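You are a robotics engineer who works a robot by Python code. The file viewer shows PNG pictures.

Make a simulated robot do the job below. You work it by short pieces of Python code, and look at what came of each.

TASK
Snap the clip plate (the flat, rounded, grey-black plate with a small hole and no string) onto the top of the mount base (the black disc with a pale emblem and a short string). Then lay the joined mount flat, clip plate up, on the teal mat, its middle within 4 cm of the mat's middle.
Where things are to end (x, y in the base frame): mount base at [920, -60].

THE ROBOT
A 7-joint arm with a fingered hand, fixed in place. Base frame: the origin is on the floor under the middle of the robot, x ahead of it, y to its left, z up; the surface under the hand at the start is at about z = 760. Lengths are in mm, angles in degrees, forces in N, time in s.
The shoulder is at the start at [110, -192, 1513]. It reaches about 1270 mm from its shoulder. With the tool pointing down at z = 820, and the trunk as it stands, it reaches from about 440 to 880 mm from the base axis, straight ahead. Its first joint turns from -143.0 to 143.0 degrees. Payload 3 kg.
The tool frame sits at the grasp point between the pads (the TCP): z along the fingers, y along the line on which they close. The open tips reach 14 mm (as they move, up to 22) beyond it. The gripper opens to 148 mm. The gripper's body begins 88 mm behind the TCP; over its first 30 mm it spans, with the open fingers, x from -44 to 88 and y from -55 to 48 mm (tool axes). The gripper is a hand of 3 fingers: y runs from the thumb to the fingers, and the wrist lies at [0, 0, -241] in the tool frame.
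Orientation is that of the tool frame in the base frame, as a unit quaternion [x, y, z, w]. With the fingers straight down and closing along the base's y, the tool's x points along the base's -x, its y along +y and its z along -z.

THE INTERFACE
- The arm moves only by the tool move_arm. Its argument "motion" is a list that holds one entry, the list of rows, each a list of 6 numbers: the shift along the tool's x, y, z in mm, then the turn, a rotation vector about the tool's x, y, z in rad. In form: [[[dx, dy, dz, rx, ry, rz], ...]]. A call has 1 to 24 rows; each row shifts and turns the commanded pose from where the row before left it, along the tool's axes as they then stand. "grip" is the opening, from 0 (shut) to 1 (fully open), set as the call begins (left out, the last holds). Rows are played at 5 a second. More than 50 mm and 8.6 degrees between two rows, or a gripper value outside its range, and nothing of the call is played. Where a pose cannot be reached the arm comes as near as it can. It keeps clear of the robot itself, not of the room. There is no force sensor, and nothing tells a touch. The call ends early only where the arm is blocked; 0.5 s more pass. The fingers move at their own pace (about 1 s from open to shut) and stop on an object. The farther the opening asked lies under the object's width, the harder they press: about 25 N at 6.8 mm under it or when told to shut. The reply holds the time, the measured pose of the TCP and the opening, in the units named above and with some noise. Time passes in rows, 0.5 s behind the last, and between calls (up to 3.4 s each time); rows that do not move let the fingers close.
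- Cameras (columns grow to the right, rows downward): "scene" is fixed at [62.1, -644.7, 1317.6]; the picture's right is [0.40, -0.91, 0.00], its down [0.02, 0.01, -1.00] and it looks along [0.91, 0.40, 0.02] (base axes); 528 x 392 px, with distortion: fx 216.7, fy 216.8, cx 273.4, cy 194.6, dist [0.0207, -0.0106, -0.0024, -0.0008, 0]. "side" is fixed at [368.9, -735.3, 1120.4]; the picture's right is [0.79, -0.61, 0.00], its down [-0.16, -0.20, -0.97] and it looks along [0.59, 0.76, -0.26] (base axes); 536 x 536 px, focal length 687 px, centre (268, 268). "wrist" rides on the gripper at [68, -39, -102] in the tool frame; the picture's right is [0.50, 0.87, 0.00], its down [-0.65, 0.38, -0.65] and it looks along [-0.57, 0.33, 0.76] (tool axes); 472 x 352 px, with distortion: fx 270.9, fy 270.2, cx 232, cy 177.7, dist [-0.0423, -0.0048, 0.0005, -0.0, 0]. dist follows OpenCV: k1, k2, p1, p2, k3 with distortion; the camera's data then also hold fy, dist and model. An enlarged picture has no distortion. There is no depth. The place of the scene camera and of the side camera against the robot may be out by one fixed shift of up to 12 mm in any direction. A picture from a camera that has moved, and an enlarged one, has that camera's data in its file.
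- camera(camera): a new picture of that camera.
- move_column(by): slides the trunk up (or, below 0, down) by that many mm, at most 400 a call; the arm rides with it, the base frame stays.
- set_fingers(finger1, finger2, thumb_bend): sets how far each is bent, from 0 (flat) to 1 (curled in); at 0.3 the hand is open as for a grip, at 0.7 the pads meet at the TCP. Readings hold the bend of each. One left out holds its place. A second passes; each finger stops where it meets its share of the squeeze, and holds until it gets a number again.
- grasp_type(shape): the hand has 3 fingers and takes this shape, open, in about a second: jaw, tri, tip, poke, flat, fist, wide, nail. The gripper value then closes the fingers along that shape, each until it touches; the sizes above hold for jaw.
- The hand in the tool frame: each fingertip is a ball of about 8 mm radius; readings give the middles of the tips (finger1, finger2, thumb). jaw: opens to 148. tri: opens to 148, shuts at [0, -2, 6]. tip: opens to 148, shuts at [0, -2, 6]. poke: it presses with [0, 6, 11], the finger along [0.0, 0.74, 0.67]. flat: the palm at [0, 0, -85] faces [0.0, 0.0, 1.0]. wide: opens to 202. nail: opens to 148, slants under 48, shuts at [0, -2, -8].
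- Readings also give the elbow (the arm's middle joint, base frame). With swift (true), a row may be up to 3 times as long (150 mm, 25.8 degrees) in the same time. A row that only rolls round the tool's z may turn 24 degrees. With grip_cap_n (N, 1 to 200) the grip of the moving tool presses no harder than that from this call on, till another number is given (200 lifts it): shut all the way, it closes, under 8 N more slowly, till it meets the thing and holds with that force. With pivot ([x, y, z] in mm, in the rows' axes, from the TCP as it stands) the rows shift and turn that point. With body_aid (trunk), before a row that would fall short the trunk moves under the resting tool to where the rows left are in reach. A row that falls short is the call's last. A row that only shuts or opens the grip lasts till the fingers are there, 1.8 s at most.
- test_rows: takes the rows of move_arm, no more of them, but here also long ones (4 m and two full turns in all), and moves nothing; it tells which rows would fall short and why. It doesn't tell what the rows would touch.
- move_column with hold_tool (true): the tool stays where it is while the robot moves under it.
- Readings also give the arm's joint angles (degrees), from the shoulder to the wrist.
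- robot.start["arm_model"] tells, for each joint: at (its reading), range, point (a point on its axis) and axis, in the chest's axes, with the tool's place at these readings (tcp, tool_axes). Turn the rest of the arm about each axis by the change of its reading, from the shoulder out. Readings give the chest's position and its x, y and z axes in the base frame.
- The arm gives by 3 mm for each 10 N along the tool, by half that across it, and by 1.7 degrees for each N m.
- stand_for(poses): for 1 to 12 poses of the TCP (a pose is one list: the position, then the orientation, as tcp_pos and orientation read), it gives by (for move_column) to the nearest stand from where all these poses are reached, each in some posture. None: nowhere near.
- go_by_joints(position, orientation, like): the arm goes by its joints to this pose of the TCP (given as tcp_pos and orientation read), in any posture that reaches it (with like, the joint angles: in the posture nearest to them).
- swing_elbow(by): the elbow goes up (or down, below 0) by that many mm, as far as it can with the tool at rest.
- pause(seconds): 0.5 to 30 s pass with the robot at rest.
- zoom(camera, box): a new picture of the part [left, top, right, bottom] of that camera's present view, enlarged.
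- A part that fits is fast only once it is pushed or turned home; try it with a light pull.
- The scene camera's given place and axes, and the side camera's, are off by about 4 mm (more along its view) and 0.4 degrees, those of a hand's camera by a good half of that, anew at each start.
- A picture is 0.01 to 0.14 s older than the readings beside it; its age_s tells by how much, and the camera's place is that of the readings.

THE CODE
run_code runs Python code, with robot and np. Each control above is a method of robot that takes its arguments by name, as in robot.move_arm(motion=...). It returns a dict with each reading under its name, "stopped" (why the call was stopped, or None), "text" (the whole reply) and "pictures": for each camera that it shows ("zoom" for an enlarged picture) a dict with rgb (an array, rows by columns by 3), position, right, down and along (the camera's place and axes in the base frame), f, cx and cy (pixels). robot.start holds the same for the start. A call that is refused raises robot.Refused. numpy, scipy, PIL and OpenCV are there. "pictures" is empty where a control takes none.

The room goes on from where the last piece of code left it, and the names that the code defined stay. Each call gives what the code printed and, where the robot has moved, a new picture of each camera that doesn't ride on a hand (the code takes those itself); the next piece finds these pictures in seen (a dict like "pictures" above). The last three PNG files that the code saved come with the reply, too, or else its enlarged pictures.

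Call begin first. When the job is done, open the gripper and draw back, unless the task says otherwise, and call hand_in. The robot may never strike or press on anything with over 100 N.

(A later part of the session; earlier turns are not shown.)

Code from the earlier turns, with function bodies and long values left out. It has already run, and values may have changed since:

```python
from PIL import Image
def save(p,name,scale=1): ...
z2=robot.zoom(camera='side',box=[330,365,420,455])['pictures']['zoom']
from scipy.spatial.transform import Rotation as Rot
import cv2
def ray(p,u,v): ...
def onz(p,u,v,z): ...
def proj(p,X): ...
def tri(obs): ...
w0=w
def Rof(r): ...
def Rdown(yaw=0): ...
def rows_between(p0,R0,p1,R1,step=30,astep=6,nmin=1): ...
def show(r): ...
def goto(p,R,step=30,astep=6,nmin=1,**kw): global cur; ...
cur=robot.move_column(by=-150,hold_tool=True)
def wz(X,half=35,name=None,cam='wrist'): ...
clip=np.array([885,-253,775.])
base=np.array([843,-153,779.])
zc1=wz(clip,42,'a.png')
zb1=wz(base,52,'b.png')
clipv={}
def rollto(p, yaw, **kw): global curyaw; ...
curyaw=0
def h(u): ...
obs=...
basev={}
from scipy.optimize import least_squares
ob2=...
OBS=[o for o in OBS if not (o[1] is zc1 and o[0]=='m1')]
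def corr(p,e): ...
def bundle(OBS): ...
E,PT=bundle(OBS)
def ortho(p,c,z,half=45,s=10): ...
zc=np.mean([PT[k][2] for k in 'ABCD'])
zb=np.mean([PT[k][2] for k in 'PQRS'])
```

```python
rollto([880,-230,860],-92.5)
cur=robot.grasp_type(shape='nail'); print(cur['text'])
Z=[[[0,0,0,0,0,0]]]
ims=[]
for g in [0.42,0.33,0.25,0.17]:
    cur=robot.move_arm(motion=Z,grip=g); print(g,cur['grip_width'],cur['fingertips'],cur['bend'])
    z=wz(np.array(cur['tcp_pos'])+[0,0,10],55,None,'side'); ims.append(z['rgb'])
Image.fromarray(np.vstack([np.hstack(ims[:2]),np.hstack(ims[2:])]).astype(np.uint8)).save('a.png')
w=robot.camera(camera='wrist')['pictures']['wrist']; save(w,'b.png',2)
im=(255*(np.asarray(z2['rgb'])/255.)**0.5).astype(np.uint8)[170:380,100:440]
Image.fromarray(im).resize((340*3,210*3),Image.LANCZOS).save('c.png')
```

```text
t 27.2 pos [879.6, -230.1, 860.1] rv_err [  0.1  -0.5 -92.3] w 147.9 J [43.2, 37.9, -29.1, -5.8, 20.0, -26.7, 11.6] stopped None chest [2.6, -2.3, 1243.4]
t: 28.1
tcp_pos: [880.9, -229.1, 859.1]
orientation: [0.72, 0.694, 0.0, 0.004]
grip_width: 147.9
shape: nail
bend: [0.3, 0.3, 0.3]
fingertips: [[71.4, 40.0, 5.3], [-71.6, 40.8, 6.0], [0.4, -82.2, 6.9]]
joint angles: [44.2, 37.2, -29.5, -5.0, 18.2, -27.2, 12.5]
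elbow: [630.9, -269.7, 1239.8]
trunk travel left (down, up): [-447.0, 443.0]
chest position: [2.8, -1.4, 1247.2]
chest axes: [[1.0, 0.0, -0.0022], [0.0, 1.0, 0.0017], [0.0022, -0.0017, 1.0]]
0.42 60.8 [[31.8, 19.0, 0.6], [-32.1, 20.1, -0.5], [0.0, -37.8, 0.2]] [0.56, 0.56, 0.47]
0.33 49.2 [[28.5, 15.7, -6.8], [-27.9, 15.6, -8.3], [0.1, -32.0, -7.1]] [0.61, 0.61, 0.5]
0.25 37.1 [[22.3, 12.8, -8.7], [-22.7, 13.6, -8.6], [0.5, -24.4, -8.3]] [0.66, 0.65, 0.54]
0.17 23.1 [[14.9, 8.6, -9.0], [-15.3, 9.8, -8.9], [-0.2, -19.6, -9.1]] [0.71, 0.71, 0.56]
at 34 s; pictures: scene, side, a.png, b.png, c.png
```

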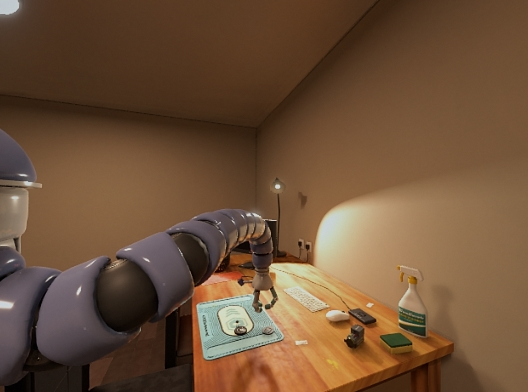

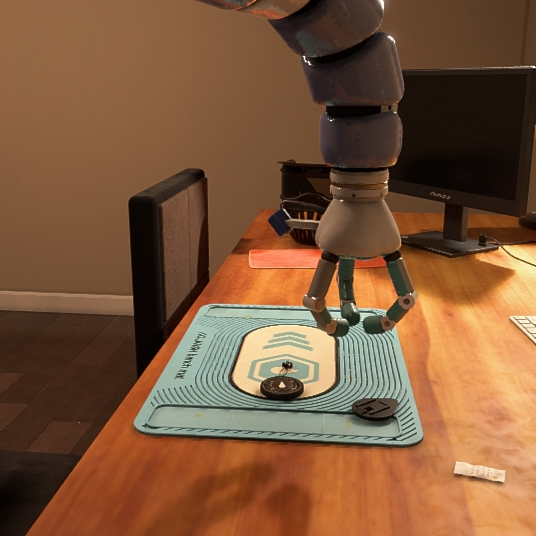

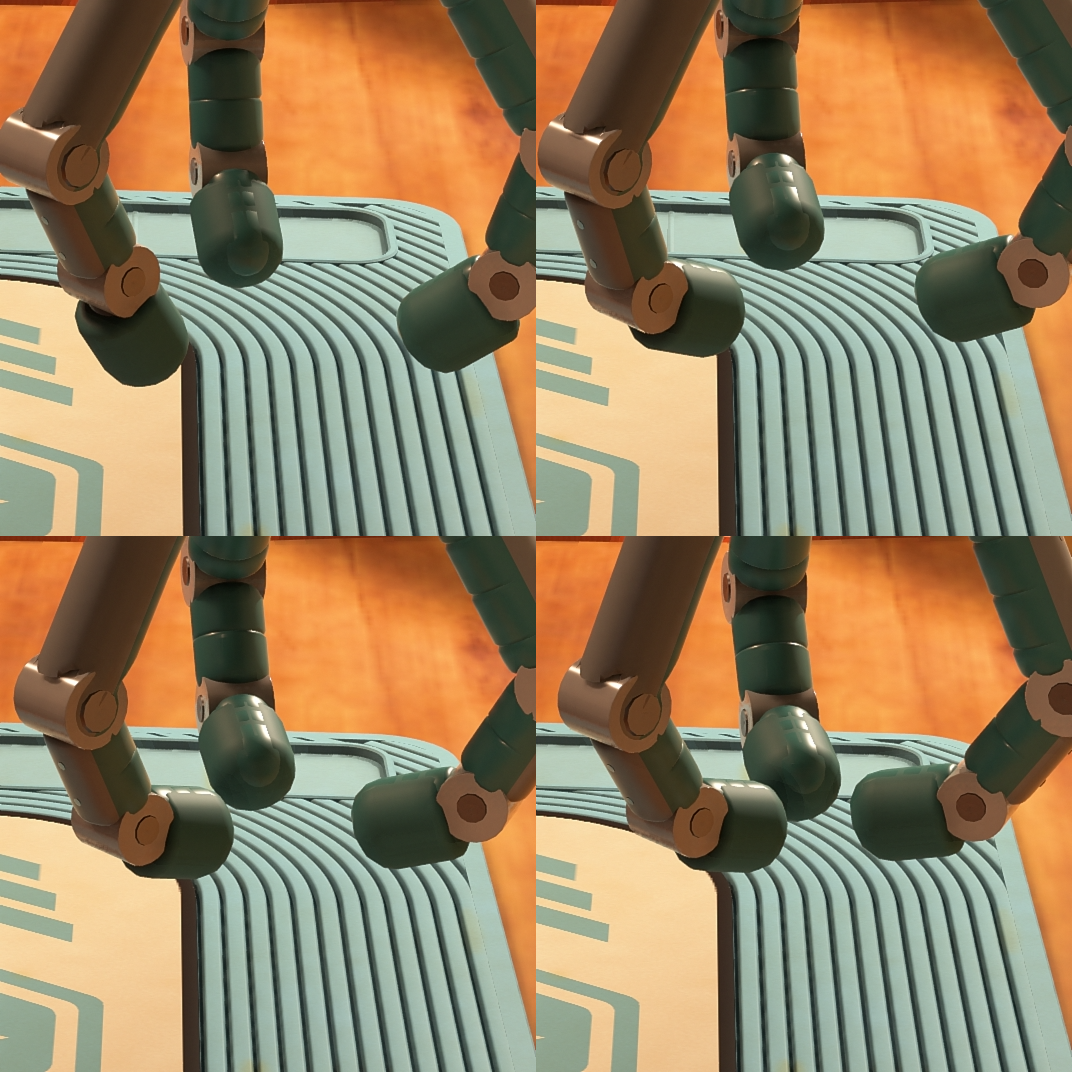

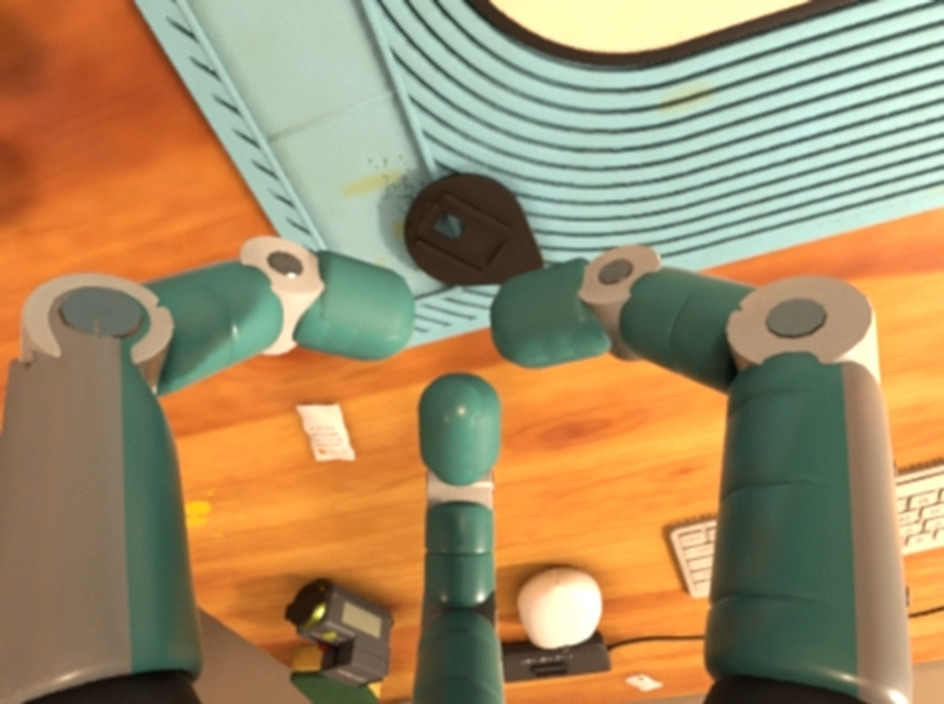

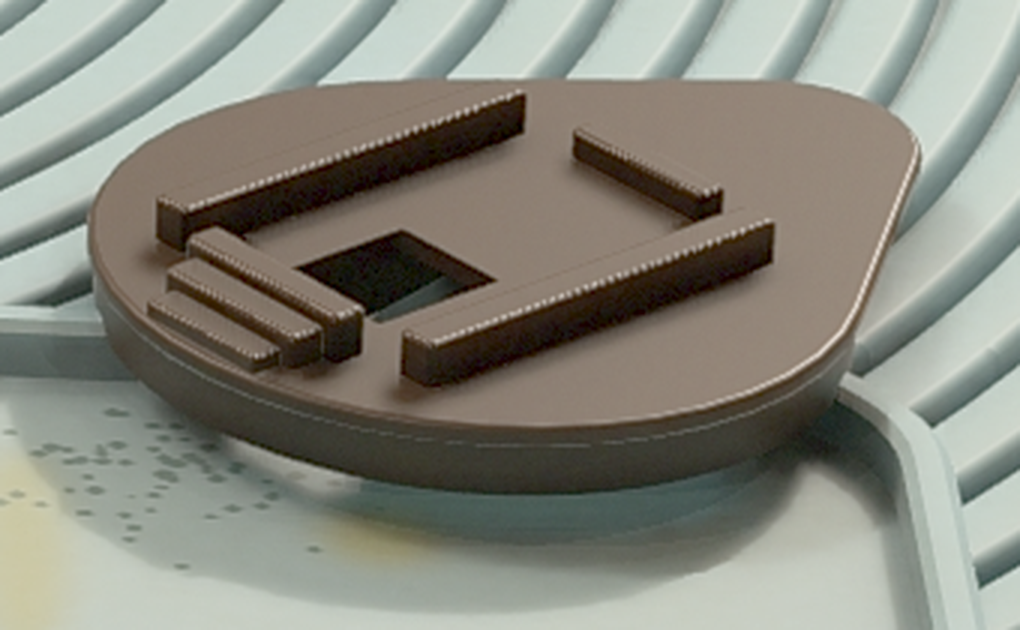

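```python
ims=[]
for sh in ['tip','tri','jaw']:
    cur=robot.grasp_type(shape=sh)
    col=[]
    for g in [0.42,0.32]:
        cur=robot.move_arm(motion=Z,grip=g); print(sh,g,cur['grip_width'],cur['fingertips'],cur['bend'])
        z=wz(np.array(cur['tcp_pos'])+[0,0,10],55,None,'side'); col.append(z['rgb'])
    ims.append(np.vstack(col))
Image.fromarray(np.hstack(ims).astype(np.uint8)).save('a.png')
w=robot.camera(camera='wrist')['pictures']['wrist']; save(w,'b.png',2)
```

```text
tip 0.42 60.7 [[31.0, 18.2, 5.1], [-31.0, 18.1, 6.3], [0.6, -38.5, 4.6]] [0.55, 0.55, 0.52]
tip 0.32 47.3 [[26.8, 15.0, 5.7], [-26.4, 15.3, 4.9], [0.3, -31.7, 5.9]] [0.58, 0.58, 0.57]
tri 0.42 61.6 [[33.0, 19.1, 4.4], [-33.3, 19.1, 5.8], [0.4, -38.7, 6.4]] [0.54, 0.53, 0.53]
tri 0.32 47.7 [[27.2, 15.6, 5.1], [-27.0, 14.5, 4.2], [0.3, -31.3, 6.3]] [0.58, 0.58, 0.57]
jaw 0.42 61.6 [[32.9, 19.3, 5.7], [-34.3, 18.9, 5.5], [0.6, -38.9, 5.6]] [0.54, 0.53, 0.53]
jaw 0.32 44.6 [[24.2, 13.6, 4.8], [-23.0, 14.0, 4.6], [0.1, -27.9, 4.7]] [0.6, 0.6, 0.58]
at 47 s; pictures: scene, side, a.png, b.png
```

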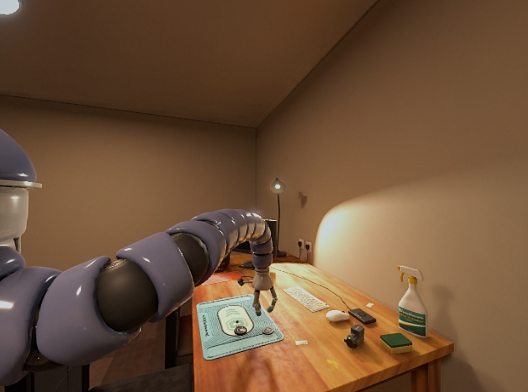

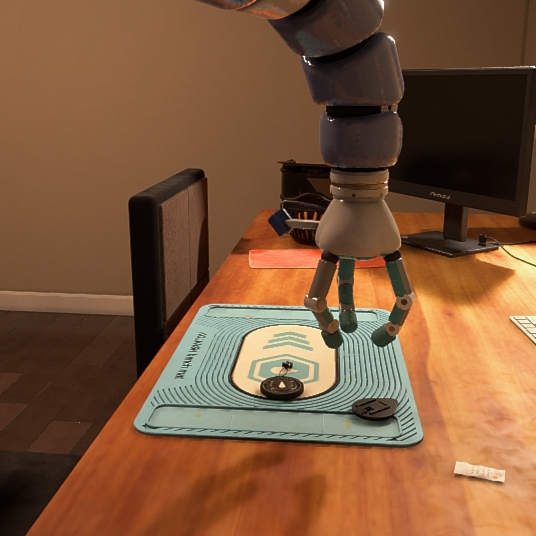

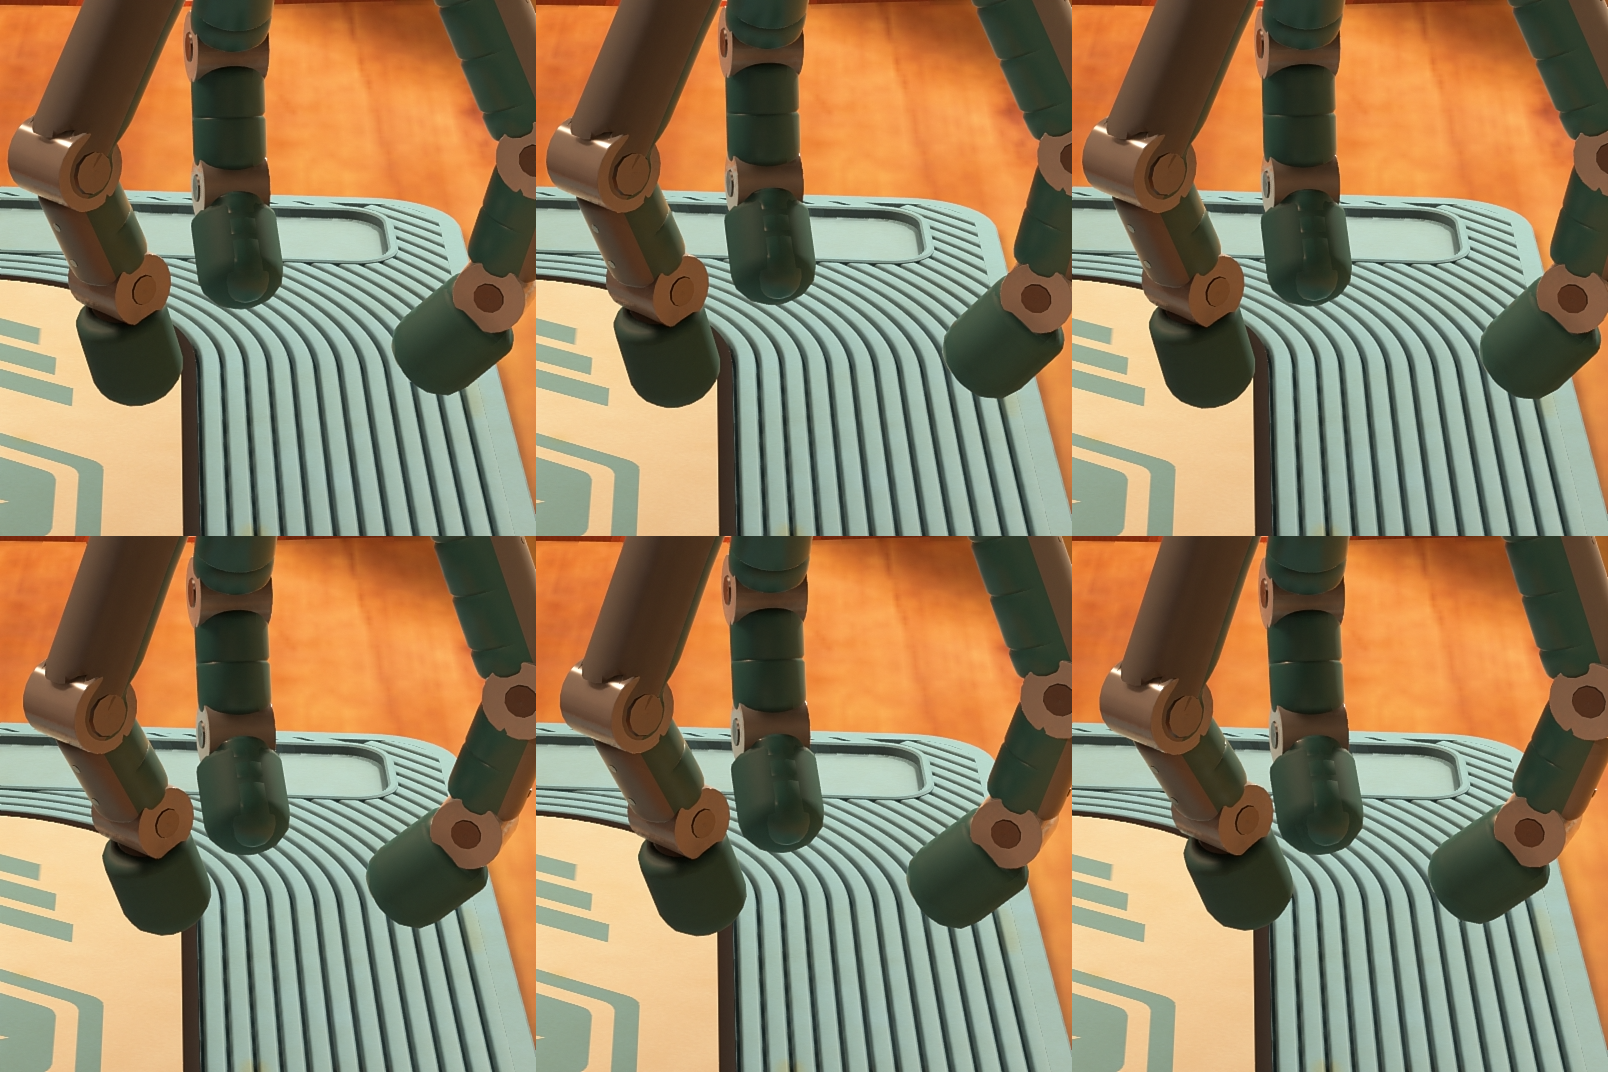

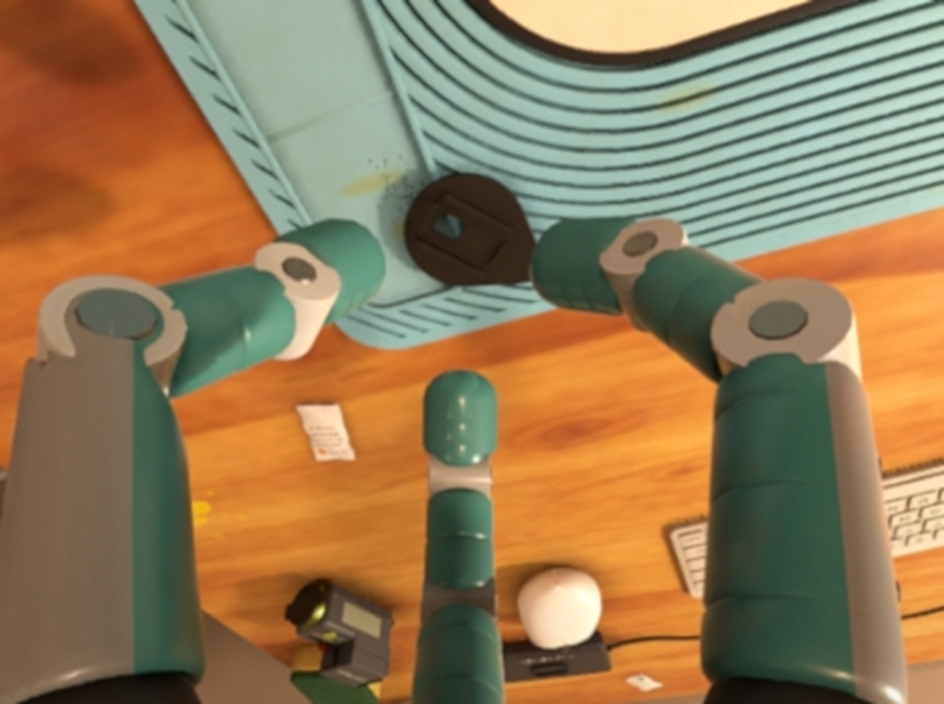

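```python
def settle(n=2,verbose=True):
    global cur
    P=[];Q=[]
    robot.pause(seconds=0.5)
    for i in range(n):
        cur=robot.pause(seconds=0.5);P.append(cur['tcp_pos']);Q.append(cur['orientation'])
    cur=dict(cur);cur['tcp_pos']=np.mean(P,0).round(2).tolist();cur['orientation']=Rot.from_quat(Q).mean().as_quat().tolist()
    if verbose: st()
    return cur
def st():
    R=Rof(cur);zt=R.apply([0,0,1]);yt=R.apply([0,1,0])
    print('t',cur['t'],'pos',cur['tcp_pos'],'tilt',np.degrees(zt[:2]).round(2),'yaw',round(np.degrees(np.arctan2(yt[1],yt[0]))-90,2),'w',cur['grip_width'],'tips',cur['fingertips'],'J',cur['joint angles'],'chestz',cur['chest position'][2])
def rel(d,n=1,**kw):
    # base-frame shift of the commanded pose
    global cur
    dd=Rof(cur).inv().apply(np.array(d,float)/n)
    cur=robot.move_arm(motion=[[[float(x) for x in dd]+[0,0,0]]*n],**kw)
    if cur['stopped']: print('STOPPED',cur['stopped'])
    return cur
cur=robot.grasp_type(shape='nail')
cur=robot.move_arm(motion=Z,grip=0.35)
settle()
PC=np.array([892.8,-249.5])
goto([*PC,800],Rdown(-92.5),step=15); settle(3)
goto([*PC,785],Rdown(-92.5),step=6); settle(3)
def look(X,hs=45,hw=110,names=('a.png','b.png')):
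    global LS,LW
    LS=wz(X,hs,None,'side'); 
    im=(255*(np.asarray(LS['rgb'])/255.)**0.7).astype(np.uint8); Image.fromarray(im).resize((1072,1072),Image.LANCZOS).save(names[0])
    LW=wz(X,hw,names[1])
look([*PC,778],50)
```

```text
t 51.7 pos [881.05, -229.3, 859.35] tilt [ 0.4  -0.25] yaw -92.11 w 49.9 tips [[29.7, 17.1, -6.5], [-28.8, 16.8, -6.1], [0.3, -33.7, -5.8]] J [44.2, 37.2, -29.5, -5.0, 18.2, -27.2, 12.5] chestz 1247.2
t 54.0 pos [891.4, -249.4, 800.3] rv_err [  0.1   0.1 -92.6] w 50.3 J [43.5, 31.5, -26.7, -1.1, 3.7, -29.4, 12.4] stopped None chest [3.1, -1.2, 1243.2]
t 56.0 pos [891.4, -249.57, 800.27] tilt [0.   0.16] yaw -92.59 w 50.3 tips [[29.7, 17.1, -6.5], [-28.8, 16.8, -6.1], [0.3, -33.7, -5.8]] J [43.5, 31.5, -26.7, -1.1, 3.7, -29.4, 12.4] chestz 1243.2
t 57.0 pos [894.1, -248.3, 785.8] rv_err [  0.1   0.3 -92.6] w 50.3 J [42.0, 31.2, -25.8, -1.4, 2.9, -28.8, 12.0] stopped None chest [3.1, -1.2, 1243.2]
t 59.0 pos [894.1, -248.0, 785.87] tilt [0.   0.16] yaw -92.59 w 50.3 tips [[29.7, 17.1, -6.5], [-28.8, 16.8, -6.1], [0.3, -33.7, -5.8]] J [42.1, 31.2, -25.9, -1.5, 2.9, -28.8, 12.0] chestz 1243.2
at 59 s; pictures: scene, side, a.png, b.png
```

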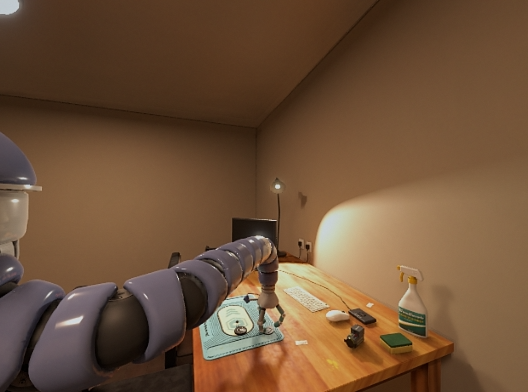

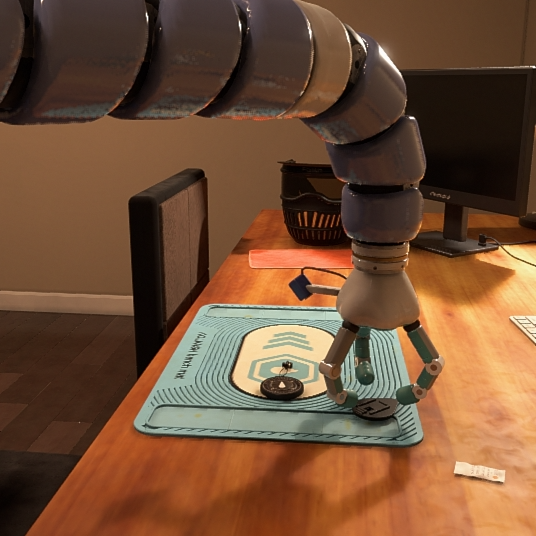

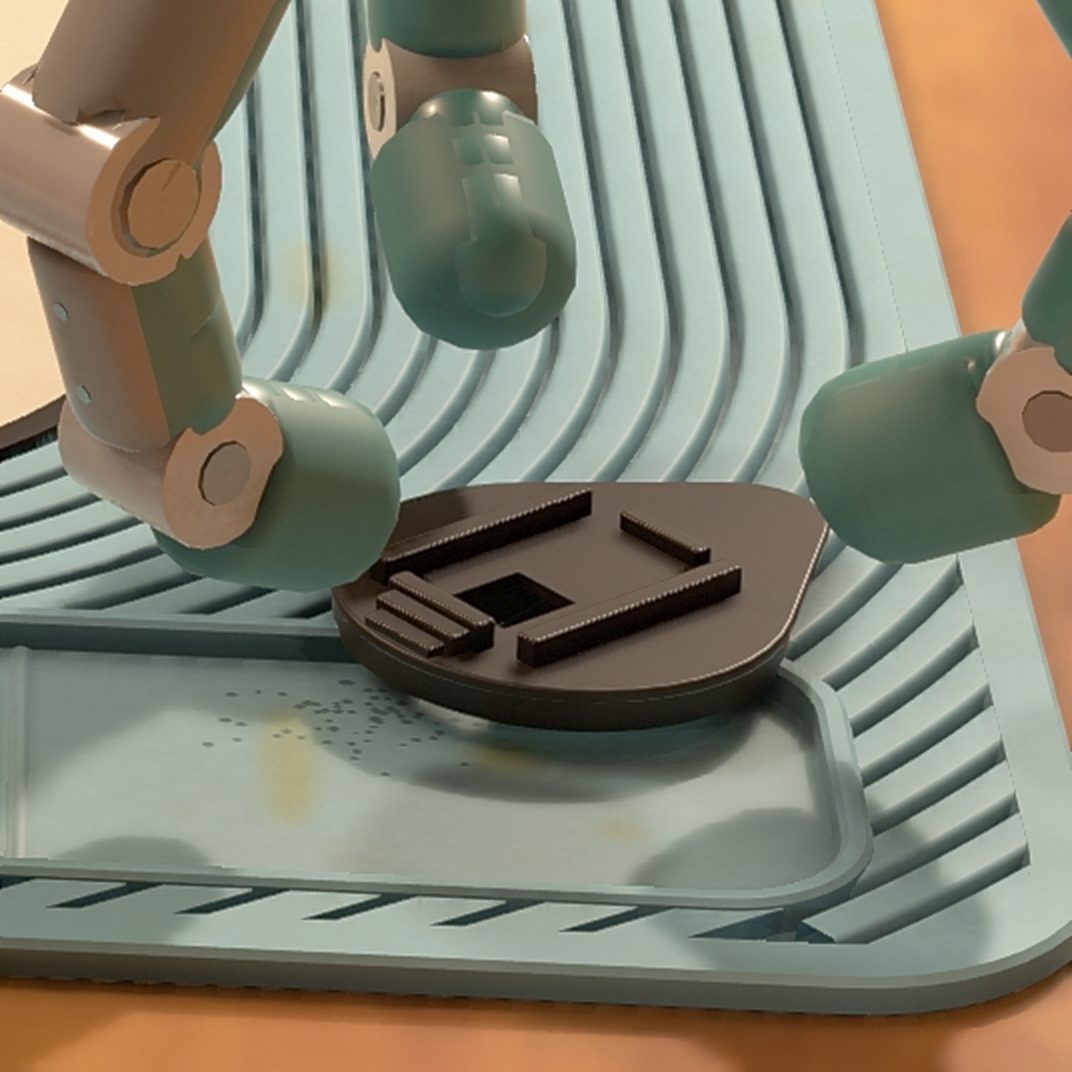

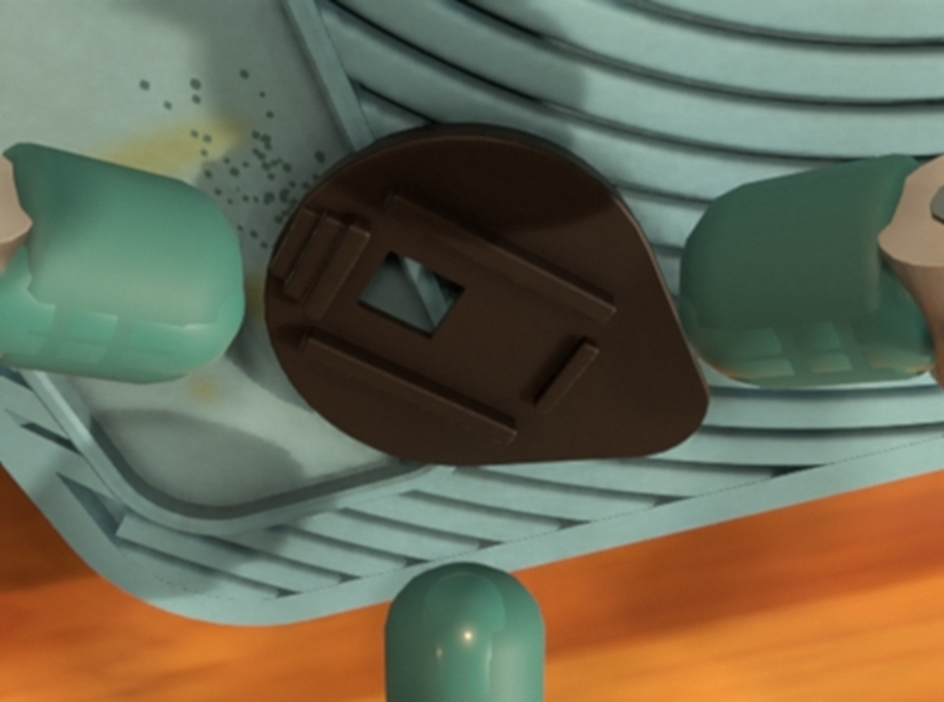

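```python
for k,u,v in [('B',391,251),('A',358,297),('D',431,338),('C',463,289),('m1',145,85),('m4',244,74)]: OBS.append((k,LW,h(u),h(v)))
E,PT=bundle(OBS)
rel([-0.8,-0.9,-8],3); settle(2)
for i in range(2):
    rel([0,0,-2.5],1); settle(2)
look([*PC,772],45)
```

```text
e [ 0.91 -0.19 -0.22 -0.    0.07  0.13] [0.58 1.4  1.58 0.16 0.17 0.19] cost 21.992288884083877
A [ 880.5 -253.1  770.5] [0.2 0.2 2.2]
B [ 881.1 -244.7  770.7] [0.2 0.2 2.2]
C [ 891.1 -245.2  771. ] [0.2 0.2 2.2]
D [ 890.8 -253.9  770.5] [0.2 0.2 2.2]
P [ 829.3 -146.   774.3] [0.3 0.3 2.3]
Q [ 841.6 -130.   774.4] [0.3 0.3 2.3]
R [ 860.8 -144.6  774.2] [0.3 0.3 2.3]
S [ 848.5 -160.7  774.4] [0.2 0.3 2.3]
T [ 850.6 -138.3  775.2] [0.3 0.3 2.3]
m1 [ 849.  -242.1  763.3] [0.3 0.3 2.3]
m2 [ 858.8 -257.9  763.3] [0.3 0.3 2.3]
m3 [ 866.7 -261.5  763.2] [0.2 0.2 2.3]
m4 [ 858.5 -235.8  763.2] [0.3 0.2 2.3]
t 62.0 pos [891.7, -247.7, 776.1] tilt [0.   0.16] yaw -92.59 w 50.3 tips [[29.7, 17.1, -6.5], [-28.8, 16.8, -6.1], [0.3, -33.7, -5.8]] J [42.0, 31.1, -25.8, -1.7, 2.7, -28.4, 12.0] chestz 1243.2
t 64.0 pos [891.5, -250.8, 775.4] tilt [0.   0.16] yaw -92.59 w 50.3 tips [[29.7, 17.1, -6.5], [-28.8, 16.8, -6.1], [0.3, -33.7, -5.8]] J [42.0, 31.1, -25.8, -1.8, 2.6, -28.3, 11.9] chestz 1243.2
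t 66.1 pos [892.1, -248.75, 772.1] tilt [0.   0.16] yaw -92.59 w 50.3 tips [[29.7, 17.1, -6.5], [-28.8, 16.8, -6.1], [0.3, -33.7, -5.8]] J [41.7, 31.0, -25.6, -1.8, 2.4, -28.2, 11.8] chestz 1243.2
at 66 s; pictures: scene, side, a.png, b.png
```

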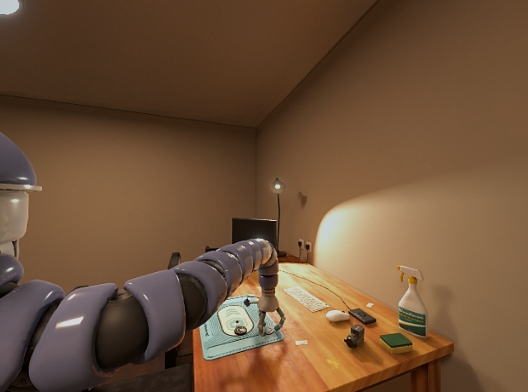

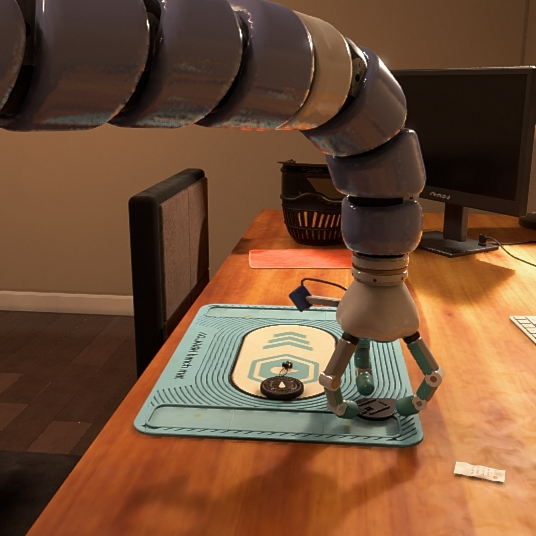

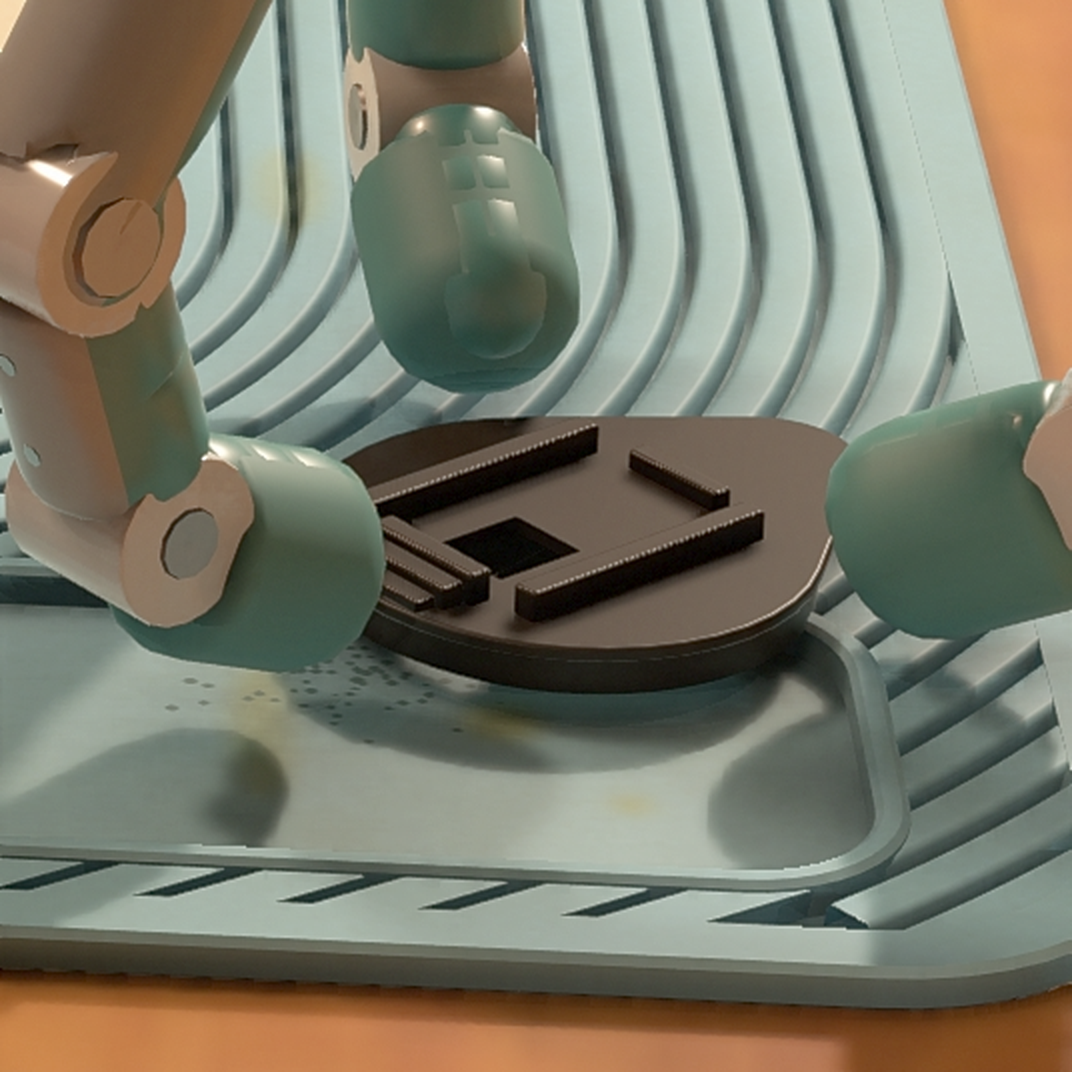

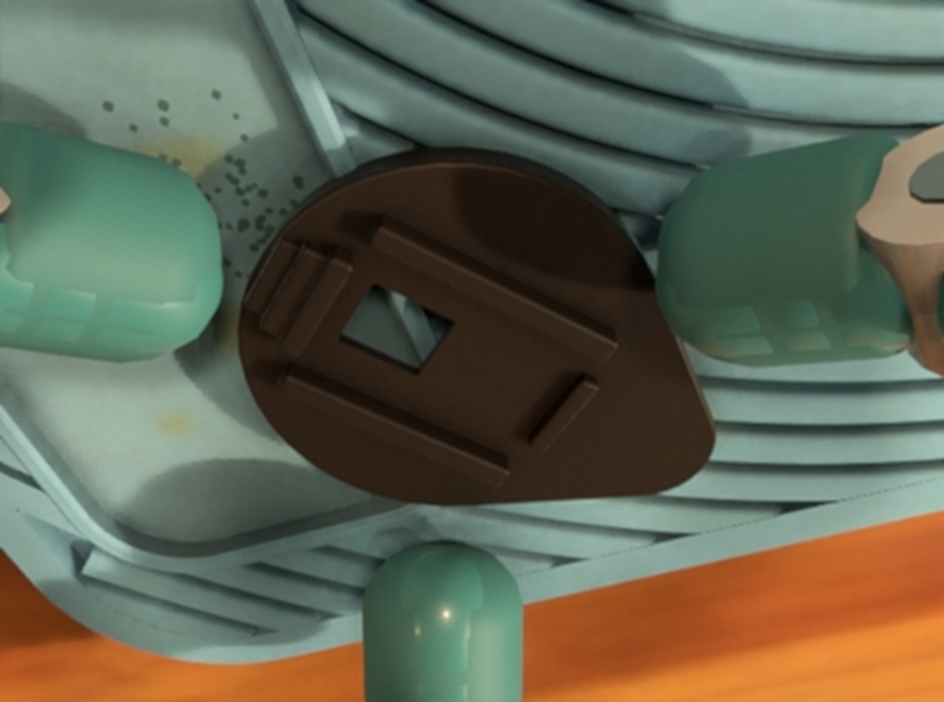

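```python
Mc=np.array([[0.5,0.866,0],[-0.655,0.378,-0.654],[-0.566,0.327,0.756]]).T
Mc=Rot.from_matrix(Mc)
def tcpc(p):
    M=Rot.from_matrix(np.stack([p['right'],p['down'],p['along']],1))
    R=M*Mc.inv()
    return np.array(p['position'])-R.apply([68,-39,-102]),R
def pc():
    p=robot.camera(camera='wrist')['pictures']['wrist'];t,R=tcpc(p)
    zt=R.apply([0,0,1]);yt=R.apply([0,1,0])
    print('   cam-tcp',t.round(1),'tilt',np.degrees(zt[:2]).round(2),'yaw',round(np.degrees(np.arctan2(yt[1],yt[0]))-90,2))
    return t,R
for p in [w0,zc1,clipv[0],clipv[-90],clipv[-180],basev[-180],basev[-90],basev[0],LW]: print(tcpc(p)[0].round(1))
pc();pc()
for i in range(3):
    rel([0,0,-2],1); settle(1); pc()
look([*PC,770],45)
```

```text
[ 775.7 -465.7  956.8]
[ 851.6 -258.5  899.6]
[ 884.6 -252.9  846.6]
[ 885.7 -252.7  851.5]
[ 884.4 -252.4  852.2]
[ 846.3 -148.5  856.9]
[ 845.2 -149.9  856.4]
[ 844.7 -151.7  856.5]
[ 891.  -250.4  772.9]
   cam-tcp [ 891.  -250.4  772.9] tilt [-0.09  0.13] yaw -92.67
   cam-tcp [ 891.  -250.4  772.9] tilt [-0.09  0.13] yaw -92.67
t 67.8 pos [892.0, -249.9, 769.5] tilt [0.   0.16] yaw -92.59 w 50.3 tips [[29.7, 17.1, -6.5], [-28.8, 16.8, -6.1], [0.3, -33.7, -5.8]] J [41.5, 31.0, -25.5, -1.8, 2.3, -28.1, 11.8] chestz 1243.2
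   cam-tcp [ 892.1 -247.6  770.6] tilt [-0.02  0.16] yaw -92.59
t 69.4 pos [891.5, -248.3, 767.5] tilt [0.   0.16] yaw -92.59 w 50.3 tips [[29.7, 17.1, -6.5], [-28.8, 16.8, -6.1], [0.3, -33.7, -5.8]] J [41.5, 31.0, -25.5, -1.9, 2.3, -28.0, 11.9] chestz 1243.2
   cam-tcp [ 891.6 -250.   767.1] tilt [0.02 0.06] yaw -92.58
t 71.0 pos [892.7, -250.9, 766.3] tilt [0.09 0.24] yaw -92.59 w 51.5 tips [[29.7, 17.1, -6.5], [-28.8, 16.8, -6.1], [0.3, -33.7, -5.8]] J [41.5, 30.9, -25.4, -1.9, 2.2, -27.9, 11.7] chestz 1243.2
   cam-tcp [ 891.9 -248.6  766.6] tilt [0.13 0.26] yaw -92.62
at 71 s; pictures: scene, side, a.png, b.png
```

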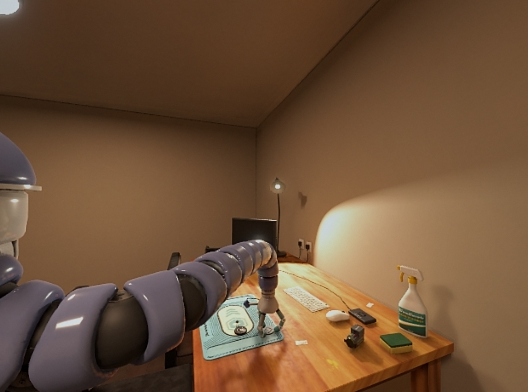

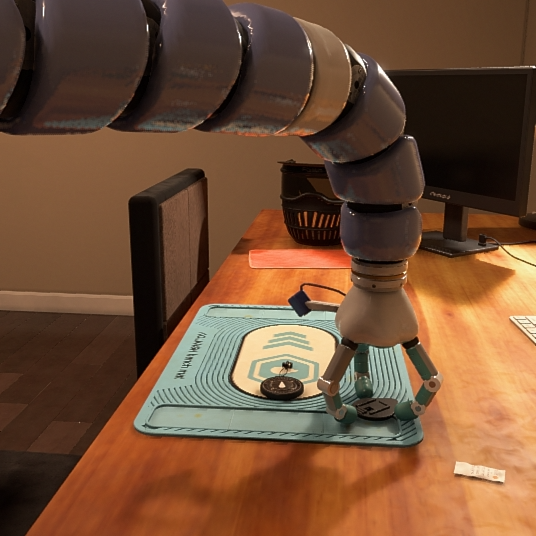

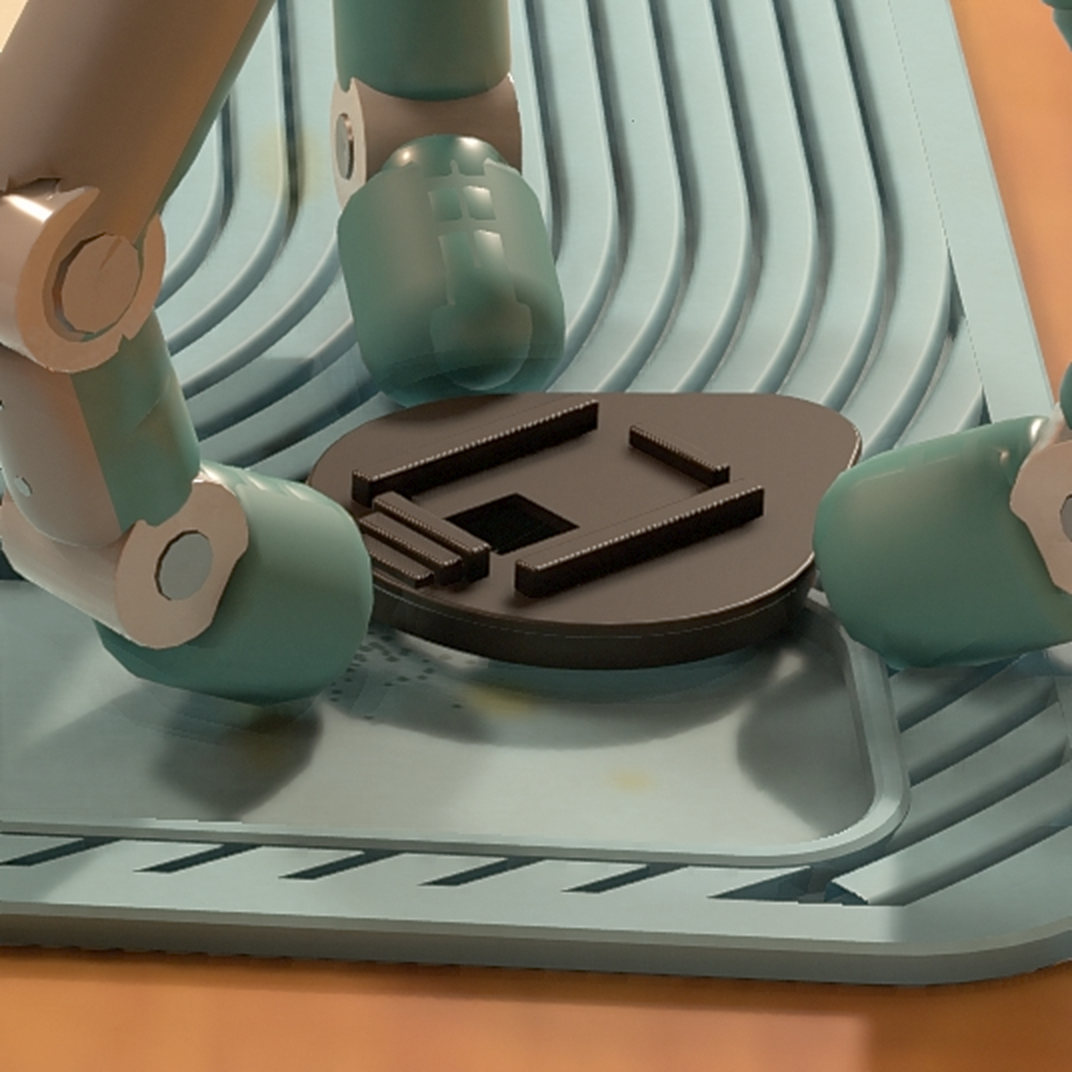

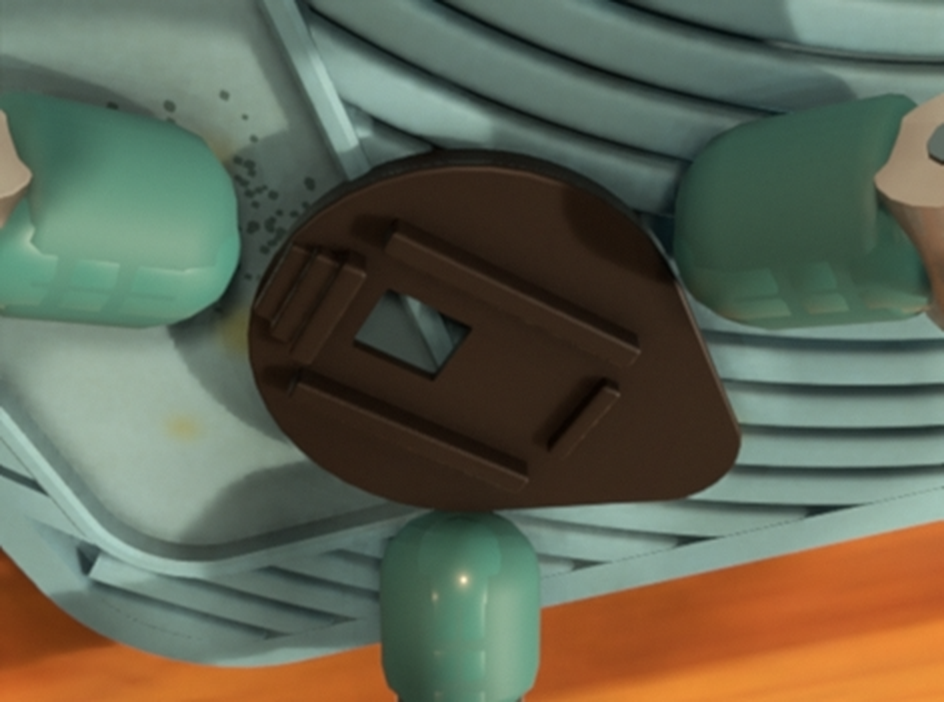

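```python
rel([1.0,0,-1.5],1); settle(1); pc()
cur=robot.move_arm(motion=Z,grip=0.0,grip_cap_n=7); settle(1); pc()
look([*PC,770],45)
```

```text
t 72.6 pos [892.5, -250.4, 767.6] tilt [ 0.32 -0.01] yaw -92.59 w 51.1 tips [[28.6, 16.4, -5.8], [-29.4, 16.6, -5.7], [0.3, -33.7, -5.8]] J [41.3, 30.9, -25.3, -1.9, 2.1, -27.9, 11.8] chestz 1244.9
   cam-tcp [ 891.8 -249.1  766.4] tilt [0.12 0.11] yaw -92.56
t 74.7 pos [893.1, -250.1, 765.6] tilt [0.   0.16] yaw -92.59 w 43.1 tips [[24.9, 14.4, -9.1], [-26.0, 15.1, -9.5], [-0.1, -30.4, -8.5]] J [41.0, 30.9, -25.1, -1.9, 2.0, -28.0, 11.6] chestz 1244.0
   cam-tcp [ 892.3 -249.7  765.8] tilt [-0.07  0.14] yaw -92.77
at 75 s; pictures: scene, side, a.png, b.png
```

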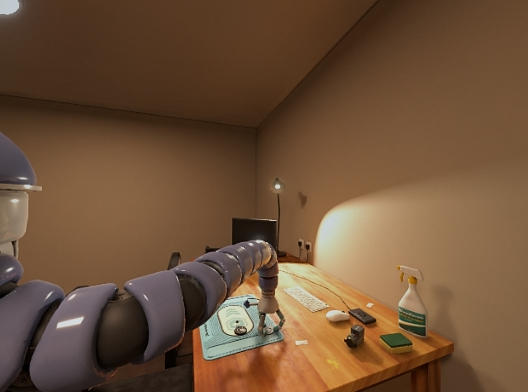

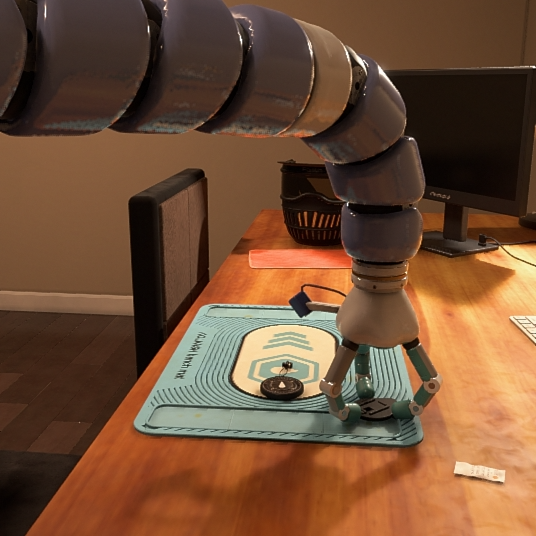

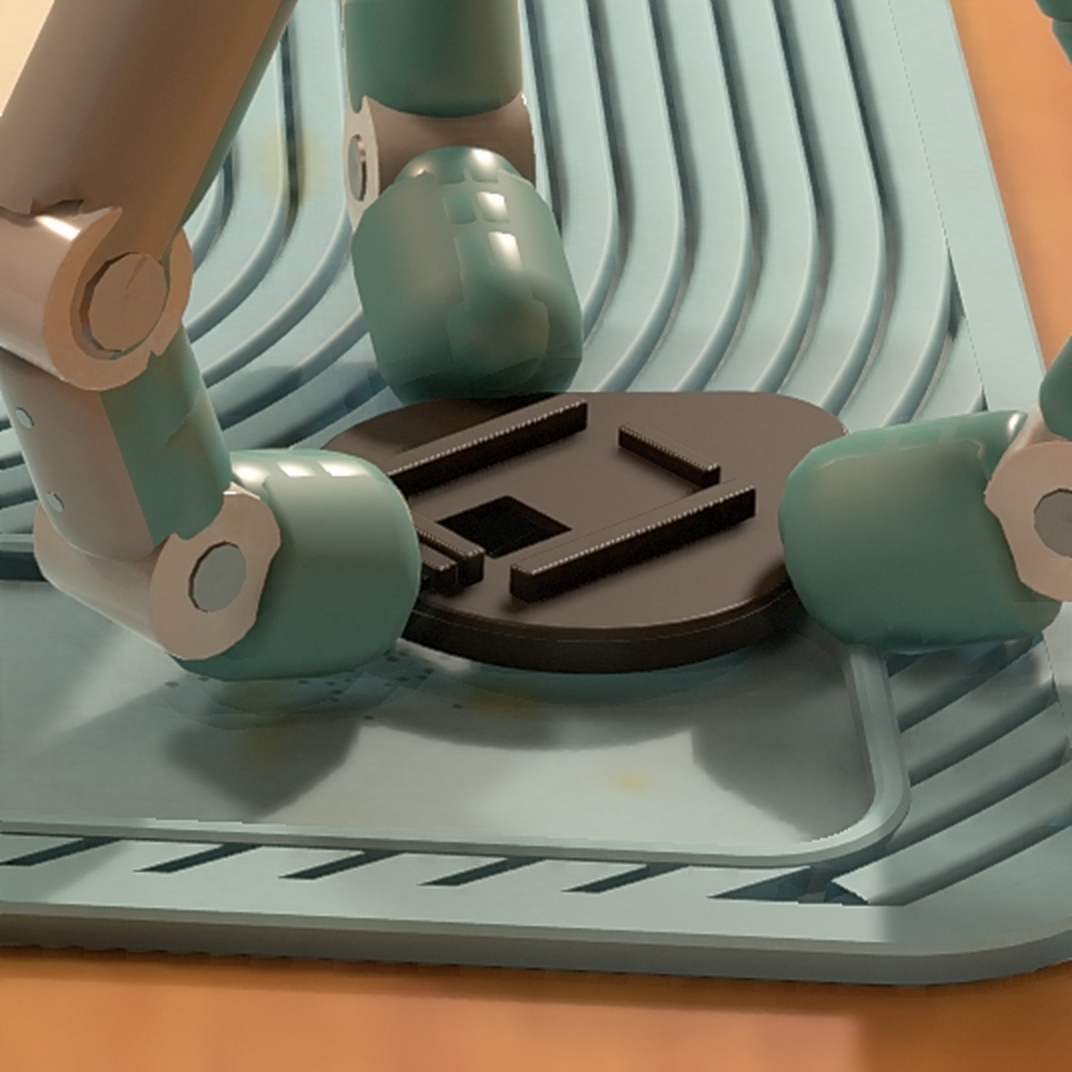

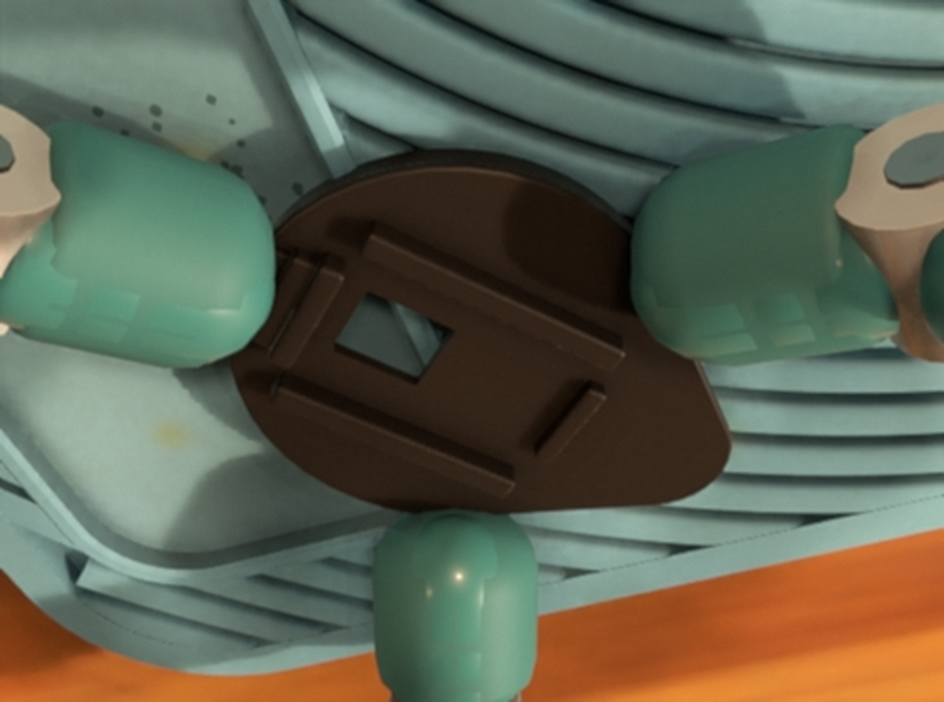

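```python
cur=robot.move_arm(motion=Z,grip=0.325); settle(1)
rel([0,0,-3],2); settle(1); pc()
cur=robot.move_arm(motion=Z,grip=0.0,grip_cap_n=7); settle(1); pc()
look([*PC,770],45)
```

```text
t 76.6 pos [892.7, -249.2, 763.9] tilt [0.   0.16] yaw -92.59 w 47.6 tips [[27.3, 14.8, -8.3], [-26.3, 15.7, -8.2], [0.4, -32.5, -9.5]] J [41.0, 30.9, -25.2, -1.9, 2.0, -27.9, 11.7] chestz 1244.0
t 78.5 pos [893.6, -249.5, 763.2] tilt [0.24 0.08] yaw -92.59 w 48.6 tips [[28.5, 15.4, -9.7], [-26.6, 15.7, -7.5], [0.4, -32.5, -9.5]] J [40.9, 30.9, -25.1, -2.0, 1.8, -27.8, 11.6] chestz 1244.0
   cam-tcp [ 892.6 -250.4  763.8] tilt [0.25 0.01] yaw -92.6
t 80.4 pos [894.0, -249.5, 762.9] tilt [0.17 0.16] yaw -92.59 w 43.9 tips [[26.2, 15.1, -8.1], [-26.0, 15.2, -9.1], [-0.1, -29.0, -8.9]] J [40.8, 30.8, -25.0, -2.0, 1.8, -27.9, 11.6] chestz 1244.0
   cam-tcp [ 892.6 -250.1  764.8] tilt [0.19 0.11] yaw -92.66
at 80 s; pictures: scene, side, a.png, b.png
```

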